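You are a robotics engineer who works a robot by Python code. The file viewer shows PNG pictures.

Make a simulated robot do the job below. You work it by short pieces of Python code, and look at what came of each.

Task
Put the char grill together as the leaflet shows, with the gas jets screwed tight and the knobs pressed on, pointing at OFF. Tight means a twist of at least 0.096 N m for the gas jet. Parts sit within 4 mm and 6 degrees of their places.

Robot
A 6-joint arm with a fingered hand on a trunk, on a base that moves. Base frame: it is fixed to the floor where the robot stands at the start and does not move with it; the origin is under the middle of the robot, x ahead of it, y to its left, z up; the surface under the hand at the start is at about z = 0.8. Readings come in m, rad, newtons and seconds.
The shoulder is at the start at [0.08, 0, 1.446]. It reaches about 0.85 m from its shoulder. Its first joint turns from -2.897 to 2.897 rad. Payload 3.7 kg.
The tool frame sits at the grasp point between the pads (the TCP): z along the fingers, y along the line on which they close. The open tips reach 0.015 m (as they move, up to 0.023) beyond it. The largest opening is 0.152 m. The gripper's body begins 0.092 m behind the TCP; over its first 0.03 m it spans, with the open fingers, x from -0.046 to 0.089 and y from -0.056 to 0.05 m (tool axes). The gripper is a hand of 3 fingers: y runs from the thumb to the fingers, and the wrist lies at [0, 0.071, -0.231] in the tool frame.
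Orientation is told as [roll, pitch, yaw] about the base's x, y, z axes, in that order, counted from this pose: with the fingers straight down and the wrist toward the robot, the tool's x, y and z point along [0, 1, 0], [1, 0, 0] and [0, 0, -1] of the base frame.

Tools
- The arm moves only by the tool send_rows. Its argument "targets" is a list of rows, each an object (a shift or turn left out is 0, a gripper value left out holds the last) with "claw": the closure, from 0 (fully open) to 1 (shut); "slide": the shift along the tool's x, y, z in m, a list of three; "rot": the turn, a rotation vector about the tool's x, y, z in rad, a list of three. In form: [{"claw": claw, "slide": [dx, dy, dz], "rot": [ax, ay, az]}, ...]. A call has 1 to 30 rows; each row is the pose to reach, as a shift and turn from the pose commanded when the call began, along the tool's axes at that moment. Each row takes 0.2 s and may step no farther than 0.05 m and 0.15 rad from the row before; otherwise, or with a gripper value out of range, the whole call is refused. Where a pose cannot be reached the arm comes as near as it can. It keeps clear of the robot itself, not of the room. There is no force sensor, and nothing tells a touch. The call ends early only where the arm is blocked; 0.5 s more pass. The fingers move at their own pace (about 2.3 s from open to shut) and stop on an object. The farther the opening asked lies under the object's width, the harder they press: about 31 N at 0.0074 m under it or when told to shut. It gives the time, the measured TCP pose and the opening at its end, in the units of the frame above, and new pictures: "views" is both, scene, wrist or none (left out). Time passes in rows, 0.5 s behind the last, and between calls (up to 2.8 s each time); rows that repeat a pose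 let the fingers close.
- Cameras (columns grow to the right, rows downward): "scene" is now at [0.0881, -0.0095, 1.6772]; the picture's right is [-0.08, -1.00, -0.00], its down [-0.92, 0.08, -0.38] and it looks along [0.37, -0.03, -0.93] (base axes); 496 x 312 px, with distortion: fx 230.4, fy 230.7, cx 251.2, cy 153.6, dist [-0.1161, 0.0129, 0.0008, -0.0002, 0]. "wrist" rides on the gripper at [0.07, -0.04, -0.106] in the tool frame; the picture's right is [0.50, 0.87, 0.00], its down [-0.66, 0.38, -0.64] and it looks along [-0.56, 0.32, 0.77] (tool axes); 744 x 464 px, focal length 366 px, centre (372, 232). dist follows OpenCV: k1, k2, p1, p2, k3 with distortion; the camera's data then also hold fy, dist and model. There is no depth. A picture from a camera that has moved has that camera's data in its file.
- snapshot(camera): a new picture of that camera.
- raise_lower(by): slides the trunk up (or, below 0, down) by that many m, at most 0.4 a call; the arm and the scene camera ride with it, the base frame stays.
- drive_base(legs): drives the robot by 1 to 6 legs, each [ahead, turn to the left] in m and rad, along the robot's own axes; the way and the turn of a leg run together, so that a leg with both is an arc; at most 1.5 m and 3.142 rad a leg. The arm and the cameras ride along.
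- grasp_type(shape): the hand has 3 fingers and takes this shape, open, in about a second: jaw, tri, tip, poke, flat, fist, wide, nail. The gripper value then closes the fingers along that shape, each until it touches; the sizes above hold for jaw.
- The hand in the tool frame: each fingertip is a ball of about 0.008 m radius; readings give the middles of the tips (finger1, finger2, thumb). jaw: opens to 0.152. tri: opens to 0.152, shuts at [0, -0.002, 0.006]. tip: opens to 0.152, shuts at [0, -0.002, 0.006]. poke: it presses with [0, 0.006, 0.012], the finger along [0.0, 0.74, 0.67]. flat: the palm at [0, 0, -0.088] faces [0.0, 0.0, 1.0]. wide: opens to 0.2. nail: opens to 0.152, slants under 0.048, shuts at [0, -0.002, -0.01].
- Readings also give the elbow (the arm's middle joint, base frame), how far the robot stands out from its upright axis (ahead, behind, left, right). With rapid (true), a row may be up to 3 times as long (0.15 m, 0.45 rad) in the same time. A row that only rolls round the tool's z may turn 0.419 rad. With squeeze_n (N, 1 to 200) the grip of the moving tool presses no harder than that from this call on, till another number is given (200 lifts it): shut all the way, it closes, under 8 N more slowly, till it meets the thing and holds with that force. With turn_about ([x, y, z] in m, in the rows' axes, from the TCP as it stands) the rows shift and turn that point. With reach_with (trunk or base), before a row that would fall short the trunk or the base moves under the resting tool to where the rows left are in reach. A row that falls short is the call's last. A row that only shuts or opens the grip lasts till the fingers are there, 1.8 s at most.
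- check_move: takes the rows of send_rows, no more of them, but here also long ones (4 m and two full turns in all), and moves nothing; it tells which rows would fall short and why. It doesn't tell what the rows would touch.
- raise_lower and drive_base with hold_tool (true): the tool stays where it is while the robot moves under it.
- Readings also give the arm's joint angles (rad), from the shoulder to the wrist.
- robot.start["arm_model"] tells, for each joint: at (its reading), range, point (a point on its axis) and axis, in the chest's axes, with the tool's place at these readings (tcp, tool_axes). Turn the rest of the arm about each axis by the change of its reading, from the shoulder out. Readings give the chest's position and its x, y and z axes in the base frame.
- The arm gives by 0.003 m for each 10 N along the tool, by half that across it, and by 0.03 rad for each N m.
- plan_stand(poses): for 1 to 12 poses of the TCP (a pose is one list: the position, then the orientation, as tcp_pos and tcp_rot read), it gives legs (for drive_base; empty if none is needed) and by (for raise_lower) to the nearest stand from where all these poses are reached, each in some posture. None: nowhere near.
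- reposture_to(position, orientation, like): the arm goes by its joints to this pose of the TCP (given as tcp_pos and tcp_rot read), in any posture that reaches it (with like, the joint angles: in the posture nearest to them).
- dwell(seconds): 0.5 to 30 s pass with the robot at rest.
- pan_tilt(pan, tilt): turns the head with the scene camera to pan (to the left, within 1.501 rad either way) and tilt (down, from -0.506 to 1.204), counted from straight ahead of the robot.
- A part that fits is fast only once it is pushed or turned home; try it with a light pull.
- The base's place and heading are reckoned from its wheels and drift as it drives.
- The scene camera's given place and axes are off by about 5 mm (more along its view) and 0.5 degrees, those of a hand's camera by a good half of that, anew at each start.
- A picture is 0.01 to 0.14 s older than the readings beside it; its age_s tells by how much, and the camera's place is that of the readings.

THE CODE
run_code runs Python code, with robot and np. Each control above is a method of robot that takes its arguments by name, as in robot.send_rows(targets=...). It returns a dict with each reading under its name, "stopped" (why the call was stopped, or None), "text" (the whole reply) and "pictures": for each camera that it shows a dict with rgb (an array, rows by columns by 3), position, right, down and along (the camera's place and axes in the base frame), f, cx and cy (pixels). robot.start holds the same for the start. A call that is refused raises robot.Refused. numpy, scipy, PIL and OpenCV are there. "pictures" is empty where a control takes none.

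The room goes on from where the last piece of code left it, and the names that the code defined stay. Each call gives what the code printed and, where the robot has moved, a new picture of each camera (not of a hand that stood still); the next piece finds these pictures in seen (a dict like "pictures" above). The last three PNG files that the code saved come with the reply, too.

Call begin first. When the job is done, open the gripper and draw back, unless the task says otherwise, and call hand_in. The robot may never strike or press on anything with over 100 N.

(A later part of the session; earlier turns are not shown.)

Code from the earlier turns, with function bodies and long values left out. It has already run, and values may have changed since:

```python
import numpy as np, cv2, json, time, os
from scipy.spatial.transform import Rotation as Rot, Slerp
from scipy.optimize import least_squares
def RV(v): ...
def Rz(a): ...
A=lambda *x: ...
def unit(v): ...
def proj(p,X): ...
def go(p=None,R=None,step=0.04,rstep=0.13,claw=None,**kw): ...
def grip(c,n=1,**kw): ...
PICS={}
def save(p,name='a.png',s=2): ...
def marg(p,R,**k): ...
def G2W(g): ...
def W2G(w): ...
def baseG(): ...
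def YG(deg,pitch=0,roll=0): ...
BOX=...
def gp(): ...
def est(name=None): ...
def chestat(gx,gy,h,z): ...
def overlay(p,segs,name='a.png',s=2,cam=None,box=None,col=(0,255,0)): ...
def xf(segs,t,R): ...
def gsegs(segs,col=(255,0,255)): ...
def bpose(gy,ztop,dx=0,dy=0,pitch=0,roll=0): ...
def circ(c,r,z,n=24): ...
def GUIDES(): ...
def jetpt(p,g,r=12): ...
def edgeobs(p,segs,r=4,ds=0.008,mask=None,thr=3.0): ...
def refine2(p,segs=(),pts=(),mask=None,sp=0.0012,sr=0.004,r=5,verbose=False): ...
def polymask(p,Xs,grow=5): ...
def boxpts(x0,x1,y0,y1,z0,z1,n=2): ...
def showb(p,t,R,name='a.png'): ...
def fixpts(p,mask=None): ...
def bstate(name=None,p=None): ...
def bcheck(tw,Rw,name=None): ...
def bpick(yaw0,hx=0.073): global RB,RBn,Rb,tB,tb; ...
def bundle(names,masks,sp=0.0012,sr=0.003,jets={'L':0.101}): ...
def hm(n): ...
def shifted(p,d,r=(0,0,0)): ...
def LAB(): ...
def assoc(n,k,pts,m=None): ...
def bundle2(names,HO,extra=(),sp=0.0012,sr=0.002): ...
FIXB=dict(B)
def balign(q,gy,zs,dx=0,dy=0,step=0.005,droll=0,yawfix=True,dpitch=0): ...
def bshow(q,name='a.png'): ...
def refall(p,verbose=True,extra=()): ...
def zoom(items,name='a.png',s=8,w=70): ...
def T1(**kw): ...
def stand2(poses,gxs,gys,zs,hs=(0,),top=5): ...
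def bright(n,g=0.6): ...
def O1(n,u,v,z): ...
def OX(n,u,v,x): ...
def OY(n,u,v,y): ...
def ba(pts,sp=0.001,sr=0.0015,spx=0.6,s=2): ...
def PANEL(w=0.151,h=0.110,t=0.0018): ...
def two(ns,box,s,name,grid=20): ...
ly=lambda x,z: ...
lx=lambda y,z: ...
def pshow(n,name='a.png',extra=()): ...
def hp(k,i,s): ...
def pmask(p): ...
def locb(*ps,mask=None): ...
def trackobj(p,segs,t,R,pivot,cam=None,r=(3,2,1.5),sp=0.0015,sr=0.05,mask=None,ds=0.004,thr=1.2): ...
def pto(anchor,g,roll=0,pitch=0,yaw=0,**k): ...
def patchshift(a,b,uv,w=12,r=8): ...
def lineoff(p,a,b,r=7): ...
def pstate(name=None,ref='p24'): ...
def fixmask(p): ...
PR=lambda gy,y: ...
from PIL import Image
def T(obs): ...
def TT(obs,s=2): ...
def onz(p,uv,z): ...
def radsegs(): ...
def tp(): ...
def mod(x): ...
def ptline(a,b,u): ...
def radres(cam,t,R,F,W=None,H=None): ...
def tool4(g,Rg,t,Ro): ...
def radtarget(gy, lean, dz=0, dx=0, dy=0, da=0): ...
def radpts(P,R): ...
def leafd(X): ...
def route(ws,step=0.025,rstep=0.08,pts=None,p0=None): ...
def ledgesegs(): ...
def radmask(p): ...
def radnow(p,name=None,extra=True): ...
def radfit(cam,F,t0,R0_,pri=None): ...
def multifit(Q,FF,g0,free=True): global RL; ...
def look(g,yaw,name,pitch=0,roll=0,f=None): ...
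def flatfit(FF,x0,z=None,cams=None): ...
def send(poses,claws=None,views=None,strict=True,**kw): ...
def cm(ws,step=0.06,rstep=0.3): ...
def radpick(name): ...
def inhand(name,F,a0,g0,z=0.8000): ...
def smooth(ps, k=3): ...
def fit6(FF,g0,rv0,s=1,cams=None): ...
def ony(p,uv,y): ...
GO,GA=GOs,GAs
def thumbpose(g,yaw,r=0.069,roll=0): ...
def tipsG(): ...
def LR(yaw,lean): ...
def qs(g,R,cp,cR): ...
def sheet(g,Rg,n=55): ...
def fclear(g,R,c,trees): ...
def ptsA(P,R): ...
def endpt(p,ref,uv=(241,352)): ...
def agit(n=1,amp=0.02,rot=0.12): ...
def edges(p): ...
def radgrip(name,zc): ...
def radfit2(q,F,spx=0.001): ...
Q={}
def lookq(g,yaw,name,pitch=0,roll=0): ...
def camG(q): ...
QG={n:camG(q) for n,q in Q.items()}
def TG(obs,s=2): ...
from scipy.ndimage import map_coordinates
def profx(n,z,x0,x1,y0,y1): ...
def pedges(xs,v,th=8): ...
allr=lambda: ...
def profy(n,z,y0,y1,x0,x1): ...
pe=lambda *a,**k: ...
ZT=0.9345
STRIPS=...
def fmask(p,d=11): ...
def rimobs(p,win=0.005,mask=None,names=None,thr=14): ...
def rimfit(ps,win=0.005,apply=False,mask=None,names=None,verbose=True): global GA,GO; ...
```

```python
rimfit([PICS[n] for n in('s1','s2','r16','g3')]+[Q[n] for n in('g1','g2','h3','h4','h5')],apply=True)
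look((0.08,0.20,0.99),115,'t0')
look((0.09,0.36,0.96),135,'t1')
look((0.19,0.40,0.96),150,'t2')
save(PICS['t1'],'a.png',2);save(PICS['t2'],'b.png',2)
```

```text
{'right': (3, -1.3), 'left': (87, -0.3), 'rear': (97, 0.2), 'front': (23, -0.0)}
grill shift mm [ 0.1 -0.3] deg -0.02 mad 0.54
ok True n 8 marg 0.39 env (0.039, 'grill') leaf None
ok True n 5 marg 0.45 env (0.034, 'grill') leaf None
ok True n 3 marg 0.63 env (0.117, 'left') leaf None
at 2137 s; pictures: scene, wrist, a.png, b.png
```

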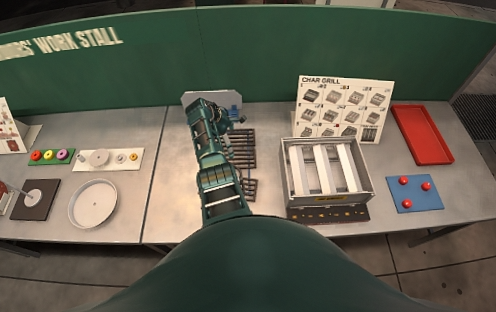

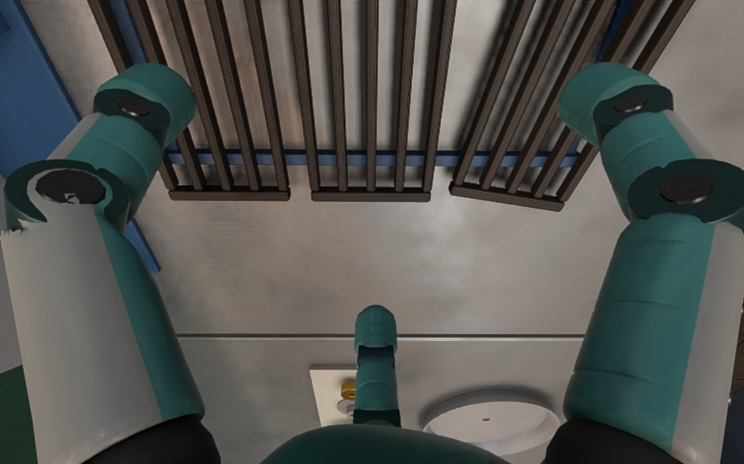

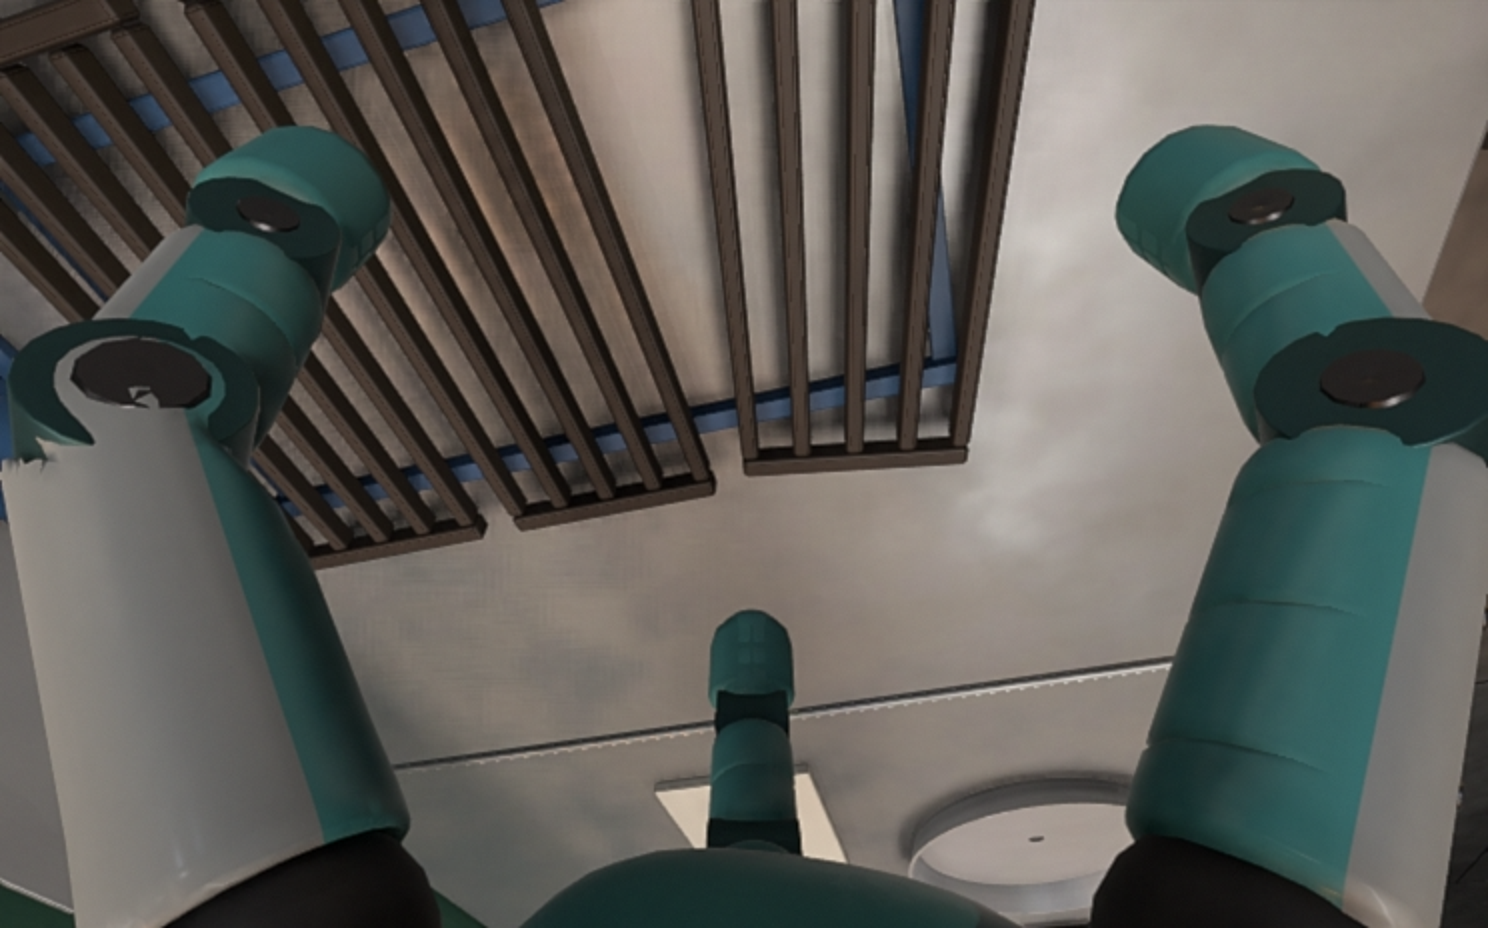

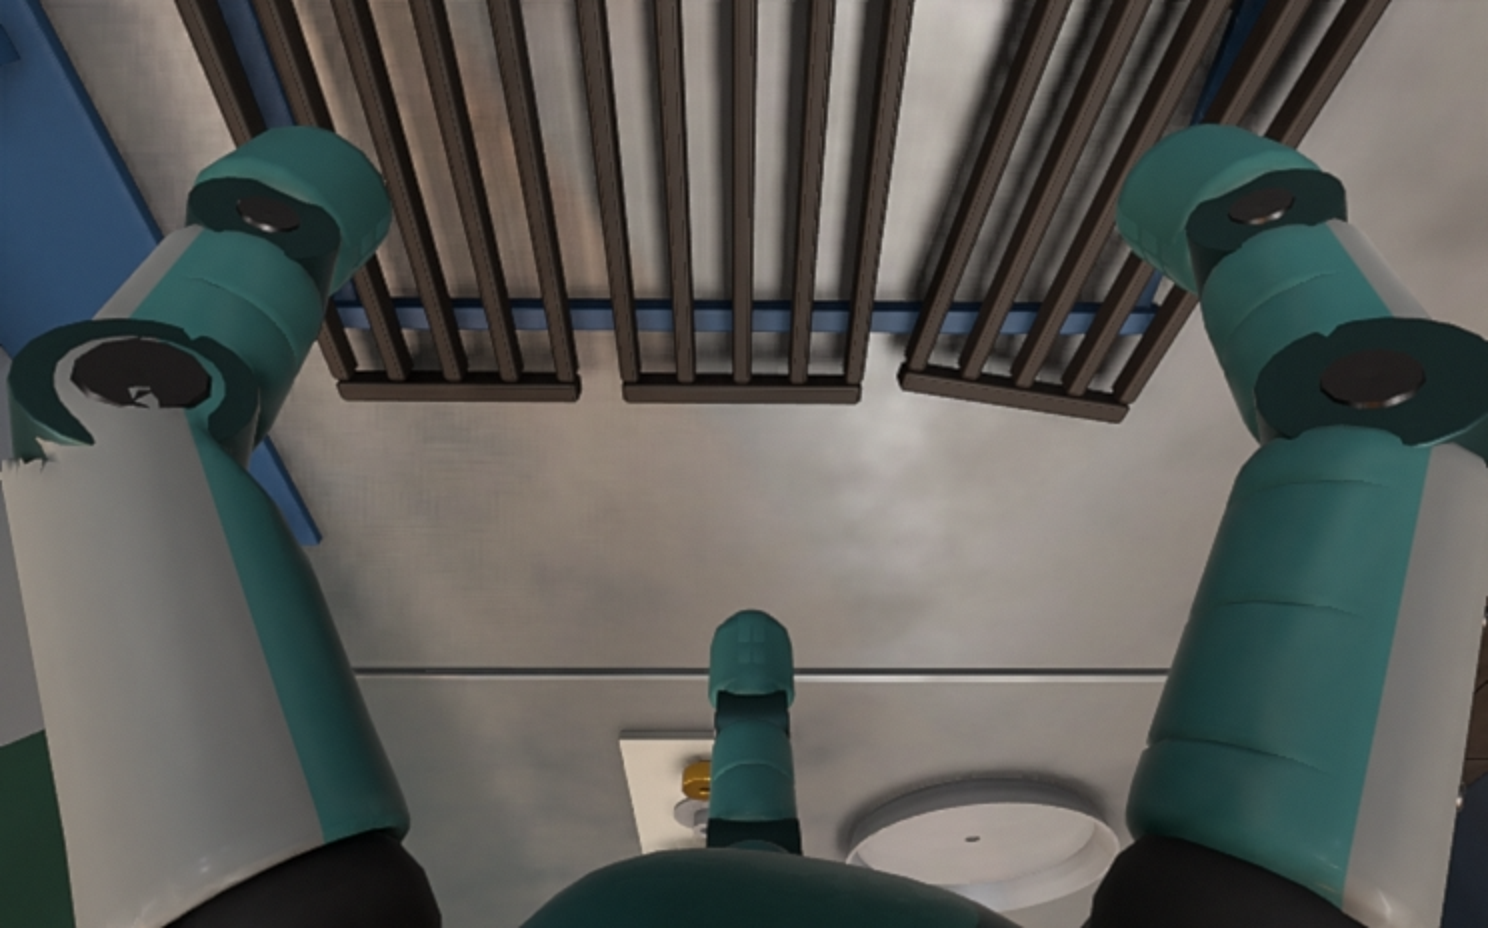

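```python
look((0.19,0.31,0.95),150,'t3')
look((0.05,0.32,0.95),140,'t4')
save(PICS['t3'],'a.png',2);save(PICS['t4'],'b.png',2)
I=Image.fromarray((np.clip((PICS['z2']['rgb']/255.)**0.55,0,1)*255).astype(np.uint8)).crop((150,100,450,340)).resize((1500,1200),Image.BICUBIC);I.save('c.png')
```

```text
ok True n 3 marg 0.58 env (0.105, 'grill') leaf None
ok True n 4 marg 0.58 env (0.104, 'grill') leaf None
at 2140 s; pictures: scene, wrist, a.png, b.png, c.png
```

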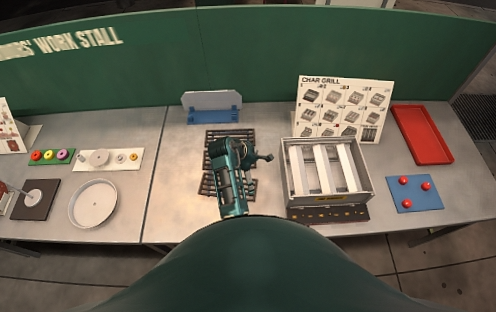

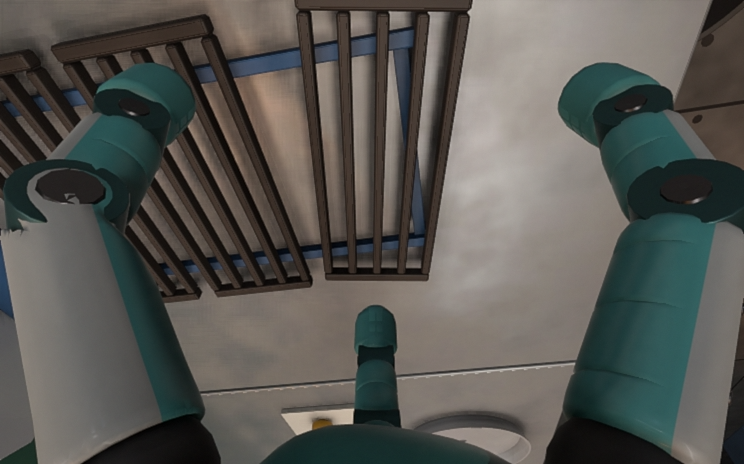

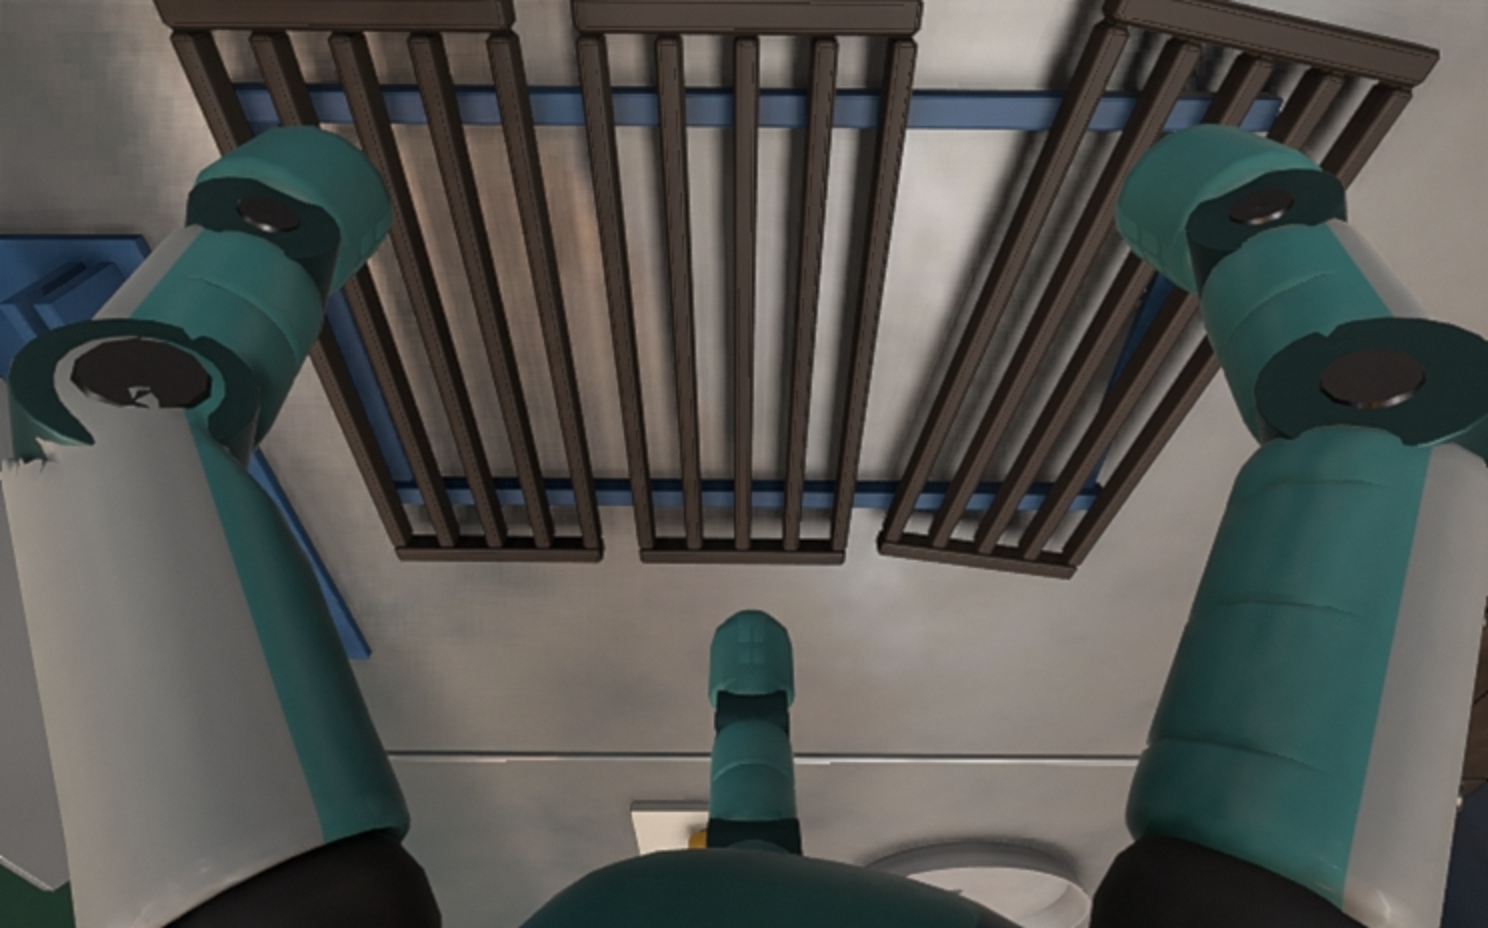

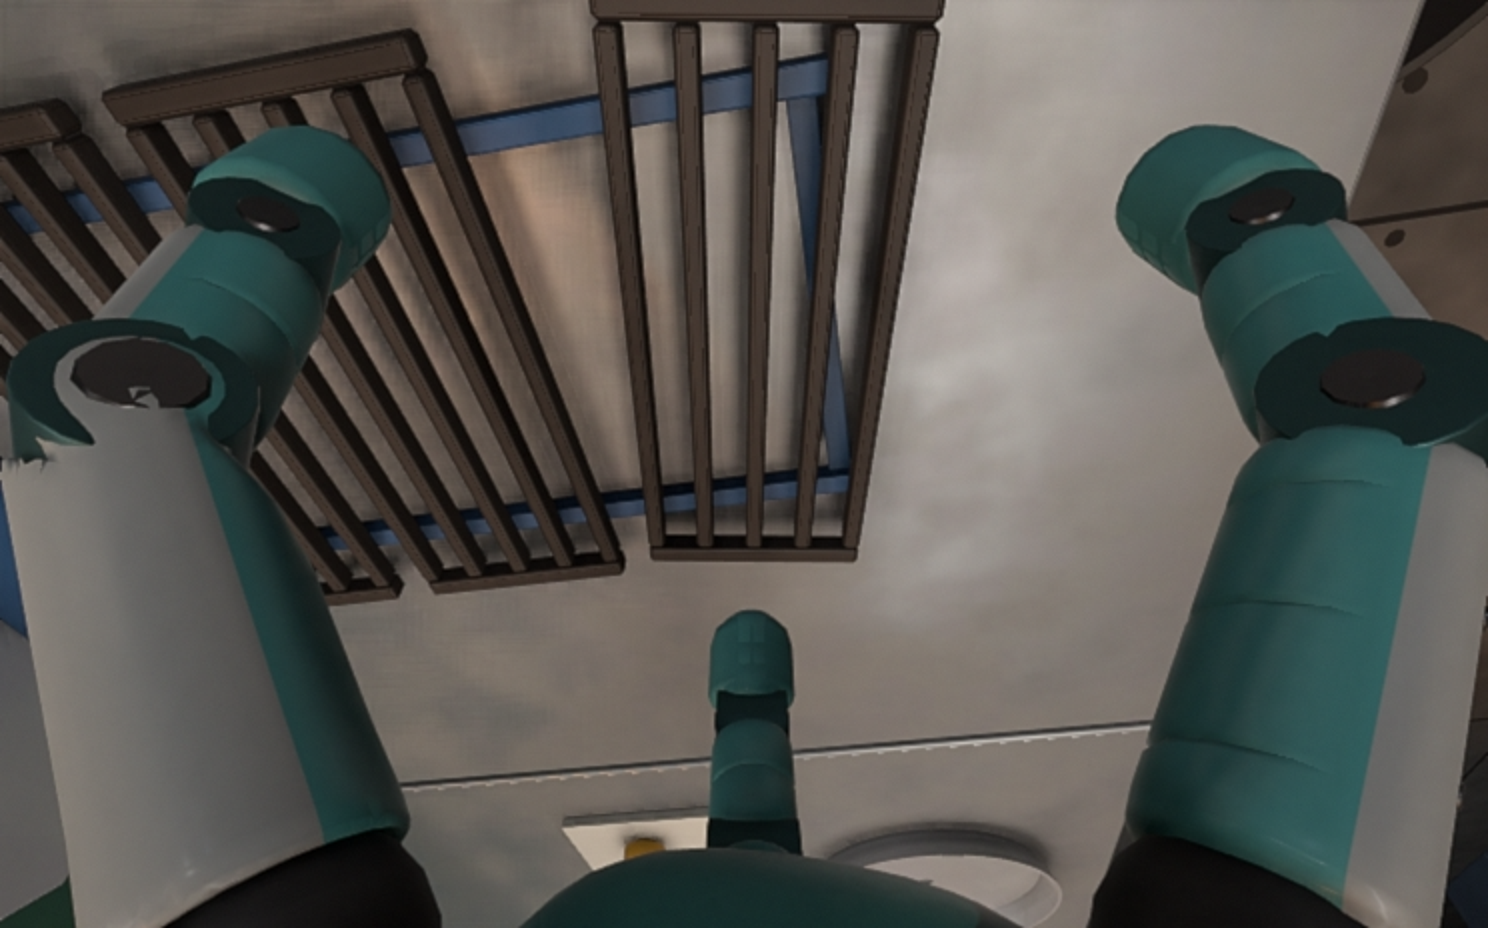

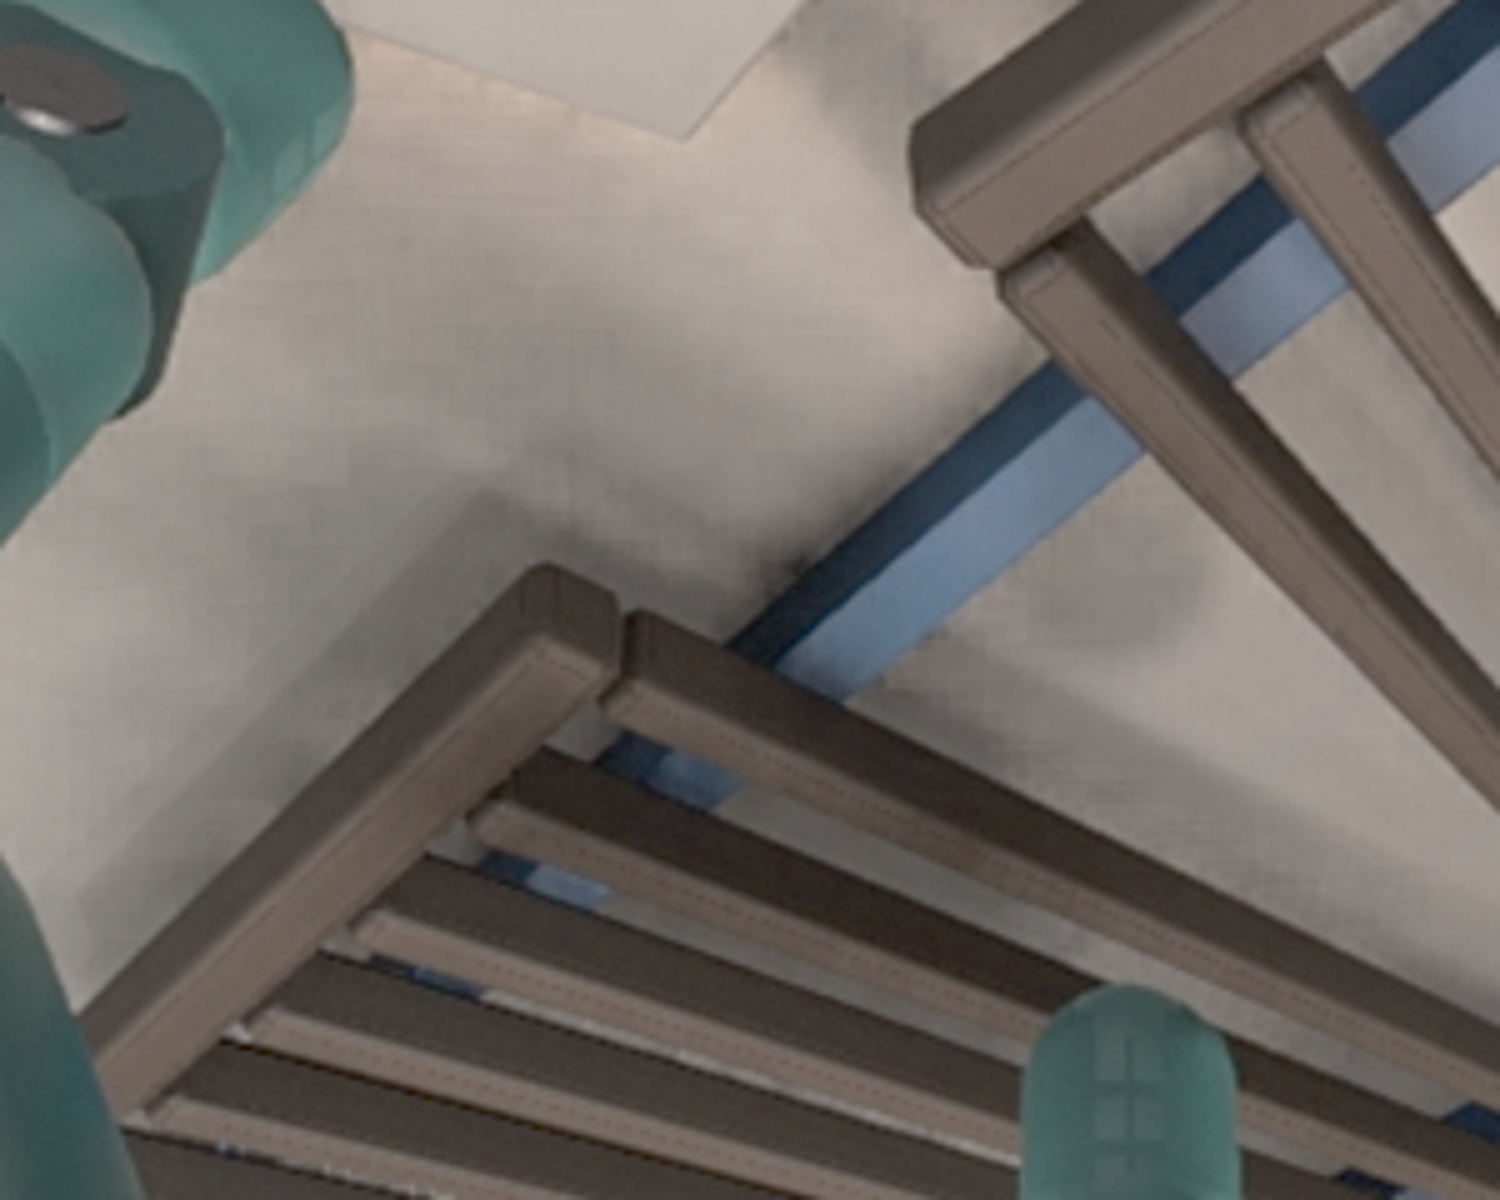

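```python
GP=dict(L=0.232,W=0.098,b=0.008,e=0.011,h=0.012,c=0.0012)
def gmembers(P):
    L,W,b,e,h,c=[P[k] for k in'LWbehc'];M=[]
    def octa(w): return np.array([(-w/2+c,0),(w/2-c,0),(w/2,c),(w/2,h-c),(w/2-c,h),(-w/2+c,h),(-w/2,h-c),(-w/2,c)])
    for y in np.linspace(-W/2+b/2,W/2-b/2,5):
        o=octa(b);M.append((np.c_[np.zeros(8),o[:,0]+y,o[:,1]],A(1,0,0),L/2-e))
    for s in(-1,1):
        o=octa(e);M.append((np.c_[o[:,0]+s*(L/2-e/2),np.zeros(8),o[:,1]],A(0,1,0),W/2))
    return M
def gmask(p,t,R,P=None,ss=1):
    m=np.zeros((464*ss,744*ss),np.uint8)
    for cs,d,hl in gmembers(P or GP):
        for a0,a1 in zip(np.linspace(-hl,hl,5)[:-1],np.linspace(-hl,hl,5)[1:]):
            X=t+np.vstack([cs+d*a0,cs+d*a1])@R.T
            if ((X-p['position'])@p['along']).min()<0.02: continue
            uv=((proj(p,X)+.5)*ss-.5)*16
            if np.abs(uv).max()>1e6: continue
            cv2.fillConvexPoly(m,cv2.convexHull(uv.astype(np.int32)),1,shift=4)
    return m>0
def gobs(p,t,R,P=None,r=4,others=None,ds=0.012,thr=0.06,extra=None):
    P=P or GP;im=np.log(cv2.GaussianBlur(p['rgb'][...,2].astype(np.float32),(0,0),0.6)+12);m=gmask(p,t,R,P)
    if others is not None: m=m|others
    fm=fmask(p,9)
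    if extra is not None: fm=fm|extra
    o=[];s=np.arange(-r,r+.01,0.1)
    for mi,(cs,d,hl) in enumerate(gmembers(P)):
        n=int(2*hl/(ds if mi<5 else ds/2))
        for a in (np.arange(n)+.5)/n*2*hl-hl:
            X=t+(cs+d*a)@R.T
            if ((X-p['position'])@p['along']).min()<0.03: continue
            uv=proj(p,X);tn=unit(proj(p,X[0]+R@d*0.001)-uv[0]);nr=A(-tn[1],tn[0])
            for sg in(-1,1):
                k=int(np.argmax(uv@nr*sg));u=uv[k];nn=nr*sg
                if not(6<u[0]<737 and 6<u[1]<457) or fm[int(u[1]),int(u[0])]: continue
                if any(m[int(round(w[1])),int(round(w[0]))] for w in(u+nn*2,u+nn*3.5,u+nn*2.5+tn*2,u+nn*2.5-tn*2)): continue
                pr=np.mean([map_coordinates(im,[u[1]+j*tn[1]+s*nn[1],u[0]+j*tn[0]+s*nn[0]],order=1,mode='nearest') for j in(-1.5,0,1.5)],0)
                li=np.exp(pr);g=np.convolve(np.gradient(li)*10,np.ones(9)/9,'same');i=np.argmax(g[5:-5])+5
                if g[i]/li[i]>thr and 6<i<len(s)-7: o.append((mi,k,a,u+s[i]*nn,nn))
    return o
def gresid(p,t,R,P,O):
    M=gmembers(P);X=np.array([M[mi][0][k]+M[mi][1]*a for mi,k,a,u,nn in O])
    return ((proj(p,t+X@R.T)-np.array([o[3] for o in O]))*np.array([o[4] for o in O])).sum(1)
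def gsegs_(P=None):
    P=P or GP;L,W,b,e,h=[P[k] for k in'LWbeh'];s=[]
    for z in(0,h):
        for y in(-W/2,W/2): s.append((A(-L/2,y,z),A(L/2,y,z)))
        for x in(-L/2,L/2): s.append((A(x,-W/2,z),A(x,W/2,z)))
    return s
GR={1:[0.0555,0.384,np.radians(79.5)],2:[0.191,0.384,np.radians(90)],3:[0.312,0.384,np.radians(90)]};Z0=0.809
def gpose(k): return G2W((GR[k][0],GR[k][1],Z0)),Rz(GA+GR[k][2])
overlay(PICS['t3'],sum([xf(gsegs_(),*gpose(k)) for k in GR],[]),'a.png',2)
overlay(PICS['z4'],sum([xf(gsegs_(),*gpose(k)) for k in GR],[]),'b.png',2)
```

```text
at 2140 s; pictures: a.png, b.png
```

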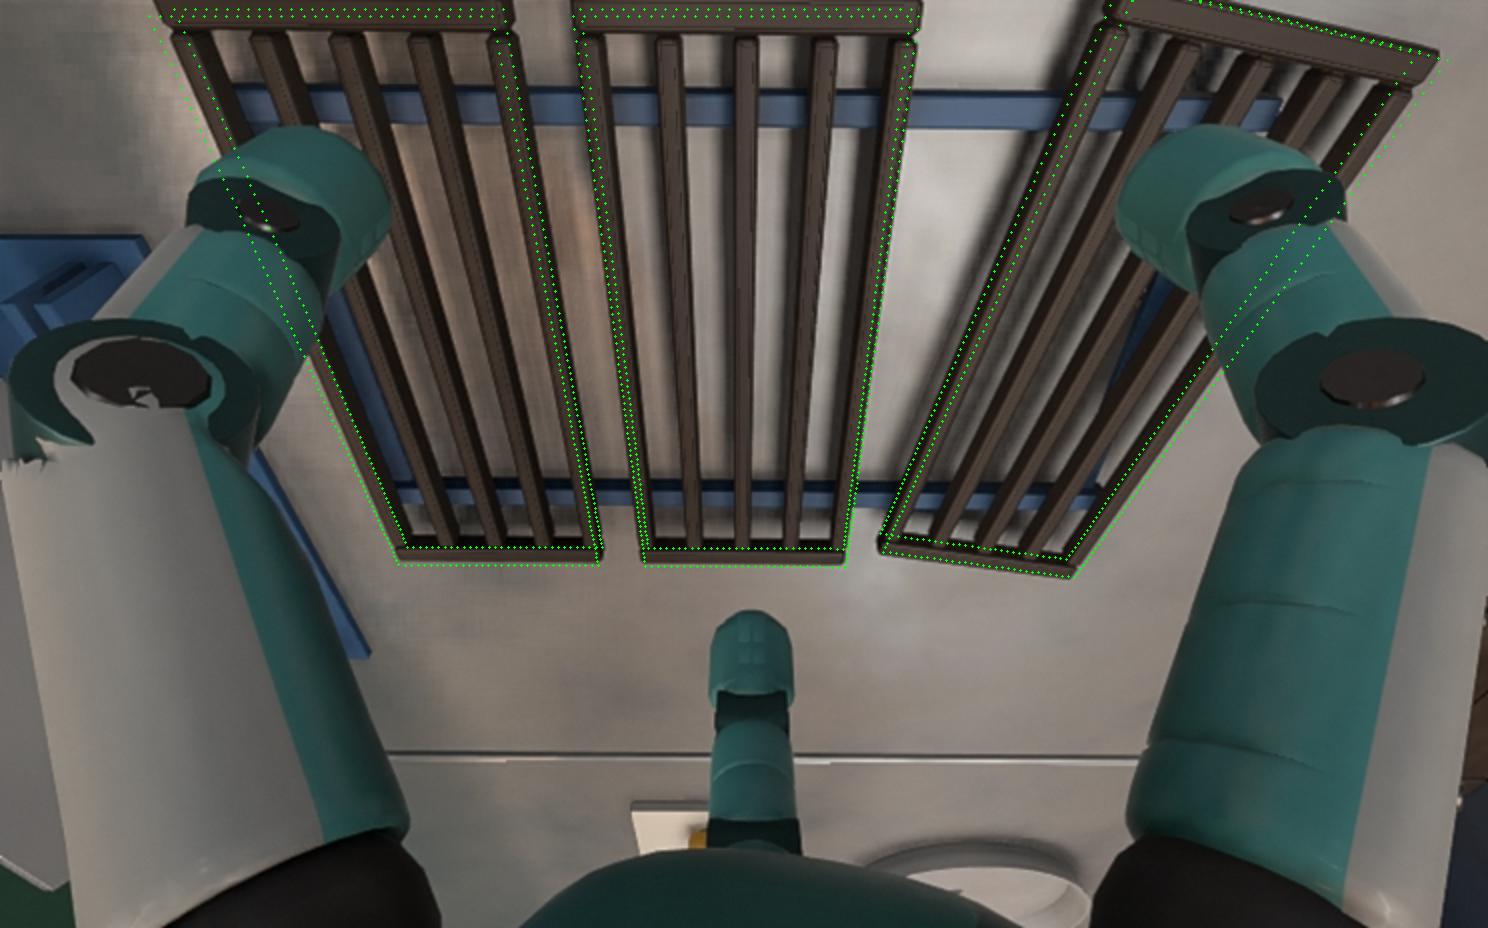

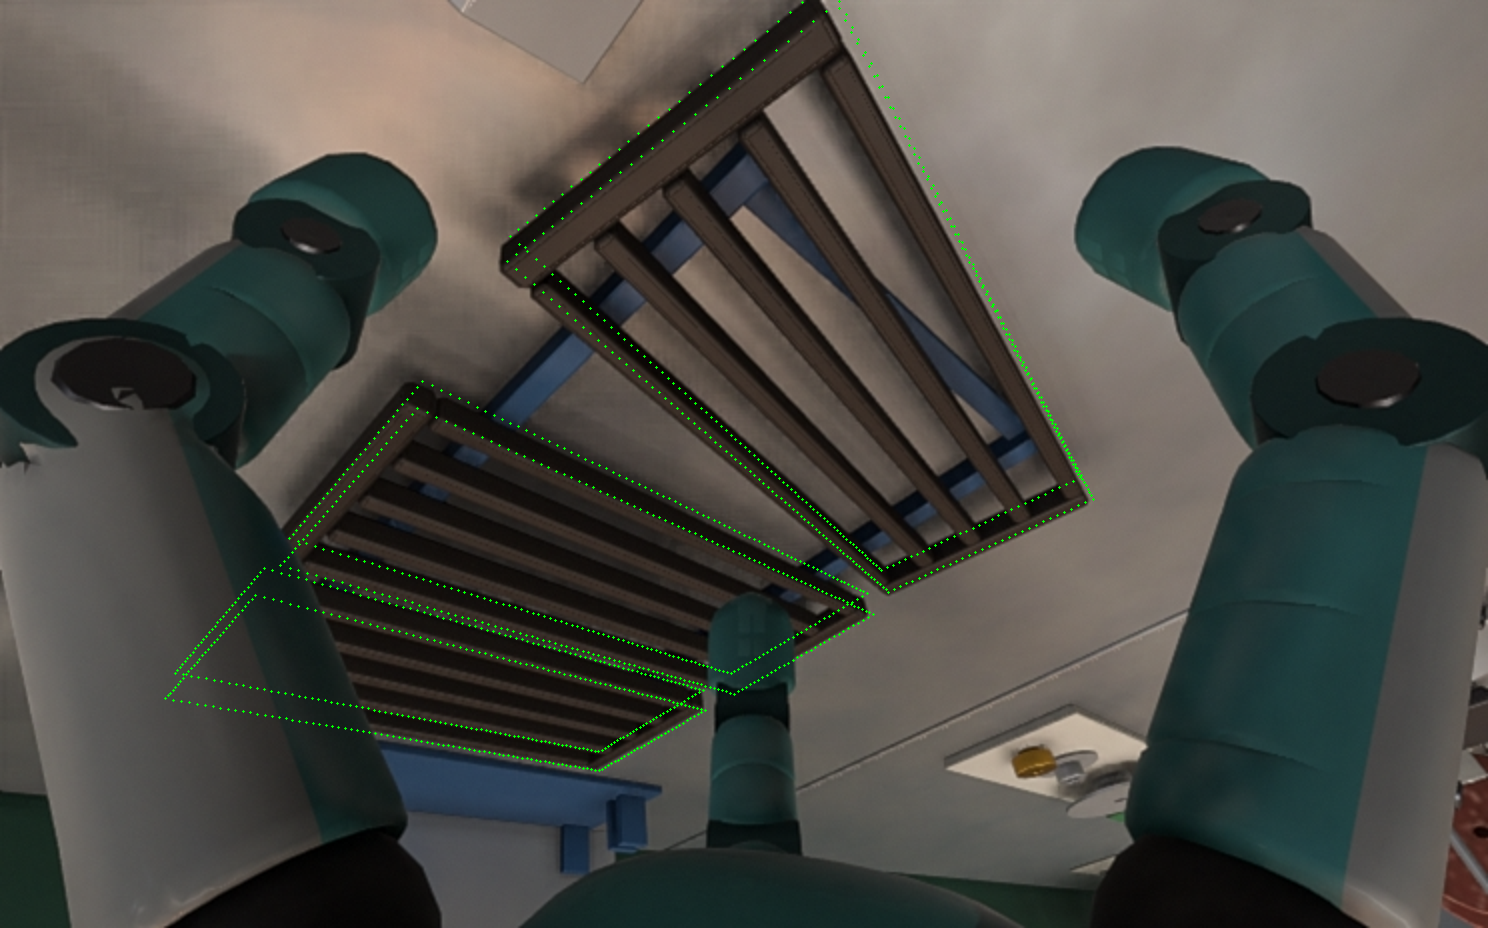

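```python
GR={1:[0.0565,0.382,np.radians(79.8)],2:[0.1905,0.382,np.radians(90)],3:[0.3105,0.382,np.radians(90)]}
GP['L']=0.234
names=['t1','t2','t3','t4','z0','z1','z2','z4','r1']
def camd(p,d): 
    q=dict(p);R=RV(d[3:]);q['position']=p['position']+d[:3]
    for k in('right','down','along'): q[k]=R@p[k]
    return q
D={n:np.zeros(6) for n in names}
for it,r in enumerate((5,3.5,2.5,2)):
    OB={}
    for n in names:
        p=camd(PICS[n],D[n]);ms={k:gmask(p,*gpose(k)) for k in GR}
        for k in GR:
            O=gobs(p,*gpose(k),r=r,others=np.any([ms[j] for j in GR if j!=k],0))
            if len(O)>5: OB[n,k]=O
    x0=np.r_[[GP[k] for k in'LWbeh'],Z0,np.ravel([GR[k] for k in GR]),np.ravel([D[n] for n in names])]
    def f(x):
        P=dict(zip('LWbeh',x[:5]));P['c']=GP['c'];o=[]
        cams={n:camd(PICS[n],x[15+6*i:21+6*i]) for i,n in enumerate(names)}
        for (n,k),O in OB.items():
            g=x[3+3*k:6+3*k];o.append(gresid(cams[n],G2W((g[0],g[1],x[5])),Rz(GA+g[2]),P,O)/1.0)
        d=x[15:].reshape(-1,6);o+=[(d[:,:3]/A(0.001,0.001,0.0004)).ravel(),(d[:,3:]/0.002).ravel()]
        return np.concatenate(o)
    s=least_squares(f,x0,x_scale=0.001,loss='soft_l1',f_scale=0.5,max_nfev=12);x=s.x
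    GP.update(zip('LWbeh',x[:5]));Z0=x[5]
    for k in GR: GR[k]=list(x[3+3*k:6+3*k])
    for i,n in enumerate(names): D[n]=x[15+6*i:21+6*i]
    print((x[:6]*1000).round(1),{k:(round(GR[k][0]*1000,1),round(GR[k][1]*1000,1),round(np.degrees(GR[k][2]),2)) for k in GR},len(s.fun),np.median(np.abs(s.fun)).round(2))
print({n:(Rz(-GA)@D[n][:3]*1000).round(1).tolist() for n in names})
```

```text
[237.4 100.2   8.   10.4  10.4 810.1] {1: (np.float64(58.7), np.float64(385.5), np.float64(79.72)), 2: (np.float64(192.8), np.float64(381.8), np.float64(89.47)), 3: (np.float64(311.2), np.float64(380.7), np.float64(89.29))} 2151 0.13
[237.2 100.1   7.9  10.3  10.5 810.2] {1: (np.float64(58.6), np.float64(385.4), np.float64(79.75)), 2: (np.float64(192.6), np.float64(381.7), np.float64(89.48)), 3: (np.float64(310.8), np.float64(380.6), np.float64(89.4))} 2513 0.11
[237.2 100.1   7.9  10.3  10.5 810.2] {1: (np.float64(58.6), np.float64(385.4), np.float64(79.75)), 2: (np.float64(192.6), np.float64(381.7), np.float64(89.48)), 3: (np.float64(310.8), np.float64(380.6), np.float64(89.41))} 2517 0.1
[237.2 100.1   7.9  10.3  10.5 810.2] {1: (np.float64(58.6), np.float64(385.4), np.float64(79.75)), 2: (np.float64(192.6), np.float64(381.7), np.float64(89.47)), 3: (np.float64(310.8), np.float64(380.7), np.float64(89.4))} 2514 0.1
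{'t1': [-0.2, 0.2, 0.0], 't2': [0.5, 0.7, -0.6], 't3': [0.5, 0.5, -0.6], 't4': [0.0, -0.3, -0.0], 'z0': [-0.6, -0.3, 0.9], 'z1': [0.0, -0.1, -0.3], 'z2': [0.3, -0.1, 0.3], 'z4': [-0.8, 0.3, 0.3], 'r1': [-0.1, -0.4, -0.0]}
at 2140 s; pictures: none, as the robot has not moved
```

```python
poses=[((0.038,0.389,0.82),170,0),((0.038,0.389,0.90),170,0),((0.172,0.382,0.82),180,0),((0.29,0.381,0.82),180,0),((0.10,0.32,0.965),130,0),((0.078,0.15,0.965),90,0),((0.078,-0.08,0.93),90,0),((0.078,0.1,0.93),90,0)]
print(stand2(poses,[-0.445,-0.40,-0.35,-0.30,-0.26],[0.30,0.22,0.15,0.08],[1.35,1.41,1.47],hs=(-0.033,),top=12))
b=baseG()
for gx in(-0.445,-0.40,-0.35,-0.30):
  for z in(1.37,1.42,1.47):
    cp,cR=chestat(gx,b[1]-(gx-b[0])*0.033,b[2],z);print(gx,z,[round(float(marg(G2W(g),YG(y),cp=cp,cR=cR)),2) for g,y,_ in poses])
```

```text
[(0.23, -0.26, 0.3, 1.47, -0.033), (0.14, -0.26, 0.22, 1.47, -0.033), (0.13, -0.26, 0.3, 1.41, -0.033), (0.13, -0.3, 0.3, 1.41, -0.033), (-0.01, -0.35, 0.3, 1.35, -0.033), (-0.02, -0.3, 0.22, 1.41, -0.033), (-0.03, -0.26, 0.3, 1.35, -0.033), (-0.04, -0.26, 0.22, 1.41, -0.033), (-0.04, -0.26, 0.15, 1.41, -0.033), (-0.04, -0.3, 0.3, 1.35, -0.033), (-0.07, -0.3, 0.22, 1.35, -0.033), (-0.12, -0.3, 0.15, 1.35, -0.033)]
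-0.445 1.37 [0.37, 0.27, 0.09, -9.0, 0.29, 0.15, 0.73, 0.32]
-0.445 1.42 [0.44, 0.33, 0.17, -9.0, 0.43, 0.28, 0.48, 0.46]
-0.445 1.47 [0.55, 0.39, -9.0, -9.0, 0.57, 0.41, -9.0, 0.61]
-0.4 1.37 [0.4, 0.3, 0.09, -9.0, 0.21, 0.09, 0.63, 0.26]
-0.4 1.42 [0.48, 0.36, 0.14, -9.0, 0.35, 0.22, 0.78, 0.4]
-0.4 1.47 [0.58, 0.43, 0.27, -9.0, 0.5, 0.35, 0.64, 0.54]
-0.35 1.37 [0.47, 0.35, 0.11, 0.11, 0.14, 0.04, 0.56, 0.22]
-0.35 1.42 [0.55, 0.42, 0.15, -9.0, 0.29, 0.18, 0.71, 0.36]
-0.35 1.47 [0.65, 0.5, 0.23, -9.0, 0.44, 0.32, 0.83, 0.51]
-0.3 1.37 [0.54, 0.28, 0.14, 0.1, 0.08, 0.01, 0.51, 0.2]
-0.3 1.42 [0.66, 0.44, 0.19, 0.15, 0.23, 0.16, 0.62, 0.35]
-0.3 1.47 [0.77, 0.6, 0.25, -9.0, 0.39, 0.3, 0.71, 0.5]
at 2140 s; pictures: none, as the robot has not moved
```

```python
for n,uvs in {'t3':[(1280,98),(1270,130),(236,90),(250,122),(1100,488),(398,490),(700,492),(700,506),(700,481)],'t4':[(826,57),(824,92),(790,98),(822,96),(832,468),(848,466),(850,490)],'r1':[(1057,640),(1068,650),(1046,645)],'r5':[(1060,740),(1072,752),(1042,746)]}.items():
    print(n,[(onz(PICS[n],A(uv)/2,0.811)*1000).round()[:2].tolist() for uv in uvs])
def gtips(k,c=0,off=0.021,along=0):
    x,y,a=GR[k];yaw=np.degrees(a)+90;d=A(np.cos(a+np.pi/2),np.sin(a+np.pi/2));g=A(x,y)+d*off+A(np.cos(a),np.sin(a))*along
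    return g,yaw,[((g+0.084*A(np.cos(t),np.sin(t)))*1000).round().tolist() for t in np.radians([yaw+60,yaw-60,yaw+180])]
print(gtips(1),gtips(2),gtips(3))
```

```text
t3 [[23.0, 292.0], [22.0, 301.0], [351.0, 290.0], [351.0, 299.0], [28.0, 457.0], [352.0, 460.0], [212.0, 460.0], [212.0, 469.0], [212.0, 453.0]]
t4 [[22.0, 293.0], [24.0, 302.0], [35.0, 302.0], [25.0, 303.0], [36.0, 457.0], [29.0, 457.0], [29.0, 472.0]]
r1 [[16.0, 455.0], [18.0, 465.0], [21.0, 453.0]]
r5 [[12.0, 452.0], [16.0, 464.0], [19.0, 450.0]]
(array([0.0379, 0.3891]), np.float64(169.74853267189394), [[-16.0, 325.0], [10.0, 468.0], [121.0, 374.0]]) (array([0.1716, 0.3819]), np.float64(179.47368285723033), [[129.0, 310.0], [130.0, 455.0], [256.0, 381.0]]) (array([0.2898, 0.3809]), np.float64(179.40091308499763), [[247.0, 309.0], [249.0, 454.0], [374.0, 380.0]])
at 2140 s; pictures: none, as the robot has not moved
```

```python
def gfit(p,t,R,dof=3,rs=(5,3,2),others=None,P=None,extra=None,verbose=True,prior=None):
    P=P or GP
    for r in rs:
        O=gobs(p,t,R,P,r=r,others=others,extra=extra)
        def un(x):
            if dof==3: return t+A(x[0],x[1],0),Rz(x[2])@R
            return t+x[:3],RV(x[3:])@R
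        pr=prior if prior is not None else np.full(dof,0.02)
        s=least_squares(lambda x:np.r_[gresid(p,*un(x),P,O),x/pr],np.zeros(dof),x_scale=0.001,loss='soft_l1',f_scale=0.5);t,R=un(s.x)
    if verbose: print('grate',(W2G(t)*1000).round(1),'rot',np.degrees(Rot.from_matrix(Rz(-GA)@R).as_euler('xyz')).round(2),'n',len(O),'ends',sum(o[0]>=5 for o in O),'mad',np.median(np.abs(s.fun)).round(2))
    return t,R
grip(0.0,n=2)
g,yaw,_=gtips(1,along=-0.005)
w=[(G2W((g[0],g[1],0.90)),YG(yaw)),(G2W((g[0],g[1],0.85)),YG(yaw))]
print(cm(w+[(G2W((g[0],g[1],0.822)),YG(yaw))]))
send(route(w,step=0.025))
p=est('u1');oth=gmask(p,*gpose(2))|gmask(p,*gpose(3))
t,R=gfit(p,*gpose(1),others=oth);print(tipsG(),tp())
overlay(p,xf(gsegs_(),t,R),'a.png',2)
```

```text
every row is in reach
fingertips at the last pose, as now bent (base frame): [[0.254, 0.189, 0.817], [0.243, 0.334, 0.816], [0.375, 0.271, 0.818]]
ok True n 9 marg 0.36 env (0.007, 'left') leaf None
grate [ 57.9 386.1 810.2] rot [ 0.   0.  79.7] n 117 ends 16 mad 0.1
[[-15.7, 319.8, 846.0], [9.9, 464.1, 843.5], [121.3, 368.8, 845.9]] ([[73.0, 41.1, 5.7], [-73.6, 41.6, 7.3], [0.4, -85.0, 5.8]], 151.9)
at 2143 s; pictures: scene, wrist, a.png
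```

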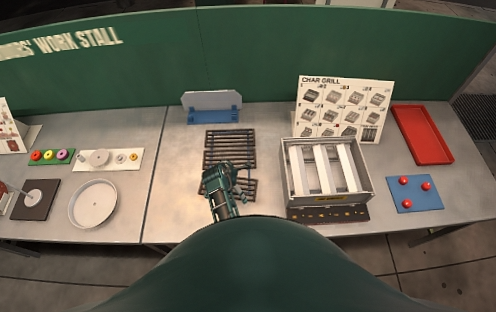

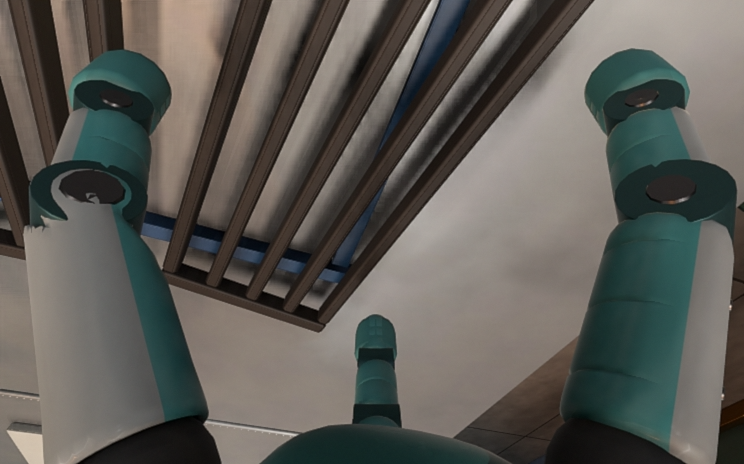

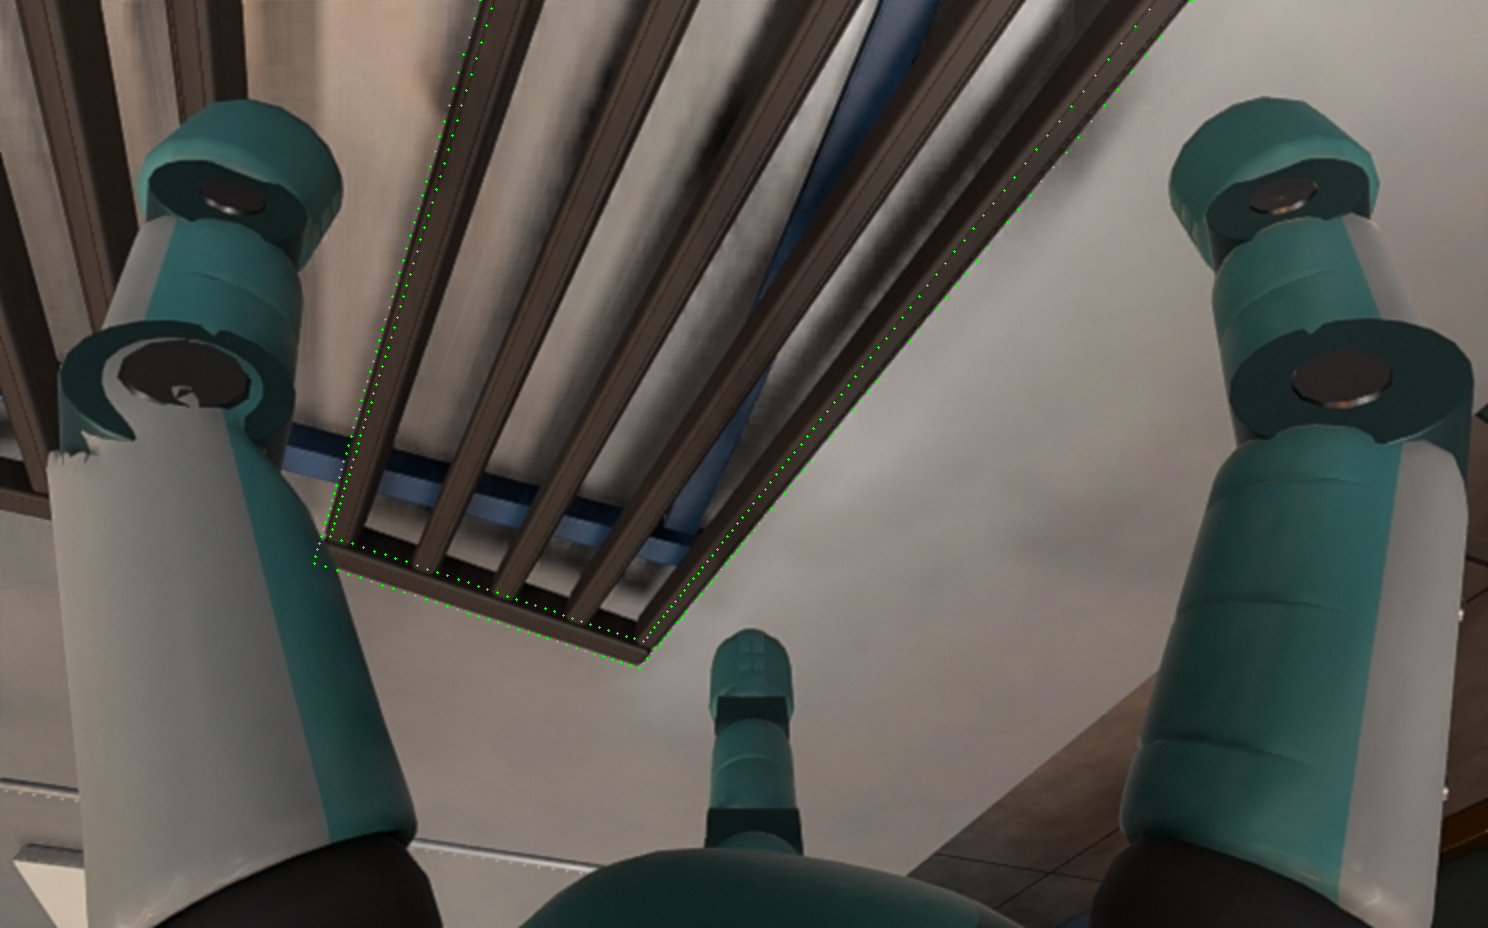

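```python
t6,R6=gfit(p,t,R,dof=6,others=oth)
go(G2W((g[0]-0.0005,g[1],0.8215)),YG(yaw),step=0.005)
p=est('u2');oth=gmask(p,*gpose(2))|gmask(p,*gpose(3))
t,R=gfit(p,t,R,others=oth);t6,R6=gfit(p,t,R,dof=6,others=oth);print(tipsG(),tp(),gp())
overlay(p,xf(gsegs_(),t,R),'a.png',2)
```

```text
grate [ 57.9 386.2 810.4] rot [ 0.12  0.16 79.76] n 117 ends 16 mad 0.1
grate [ 57.8 384.3 810.2] rot [ 0.   0.  79.7] n 107 ends 14 mad 0.3
grate [ 58.  385.5 809.6] rot [ 0.15  0.11 79.71] n 108 ends 14 mad 0.1
[[-16.1, 319.0, 815.8], [9.8, 463.2, 813.3], [121.0, 367.6, 815.7]] ([[73.0, 41.1, 5.7], [-73.6, 41.6, 7.3], [0.4, -85.0, 5.8]], 151.9) [ 37.5 383.4 821.2]
at 2145 s; pictures: scene, wrist, a.png
```

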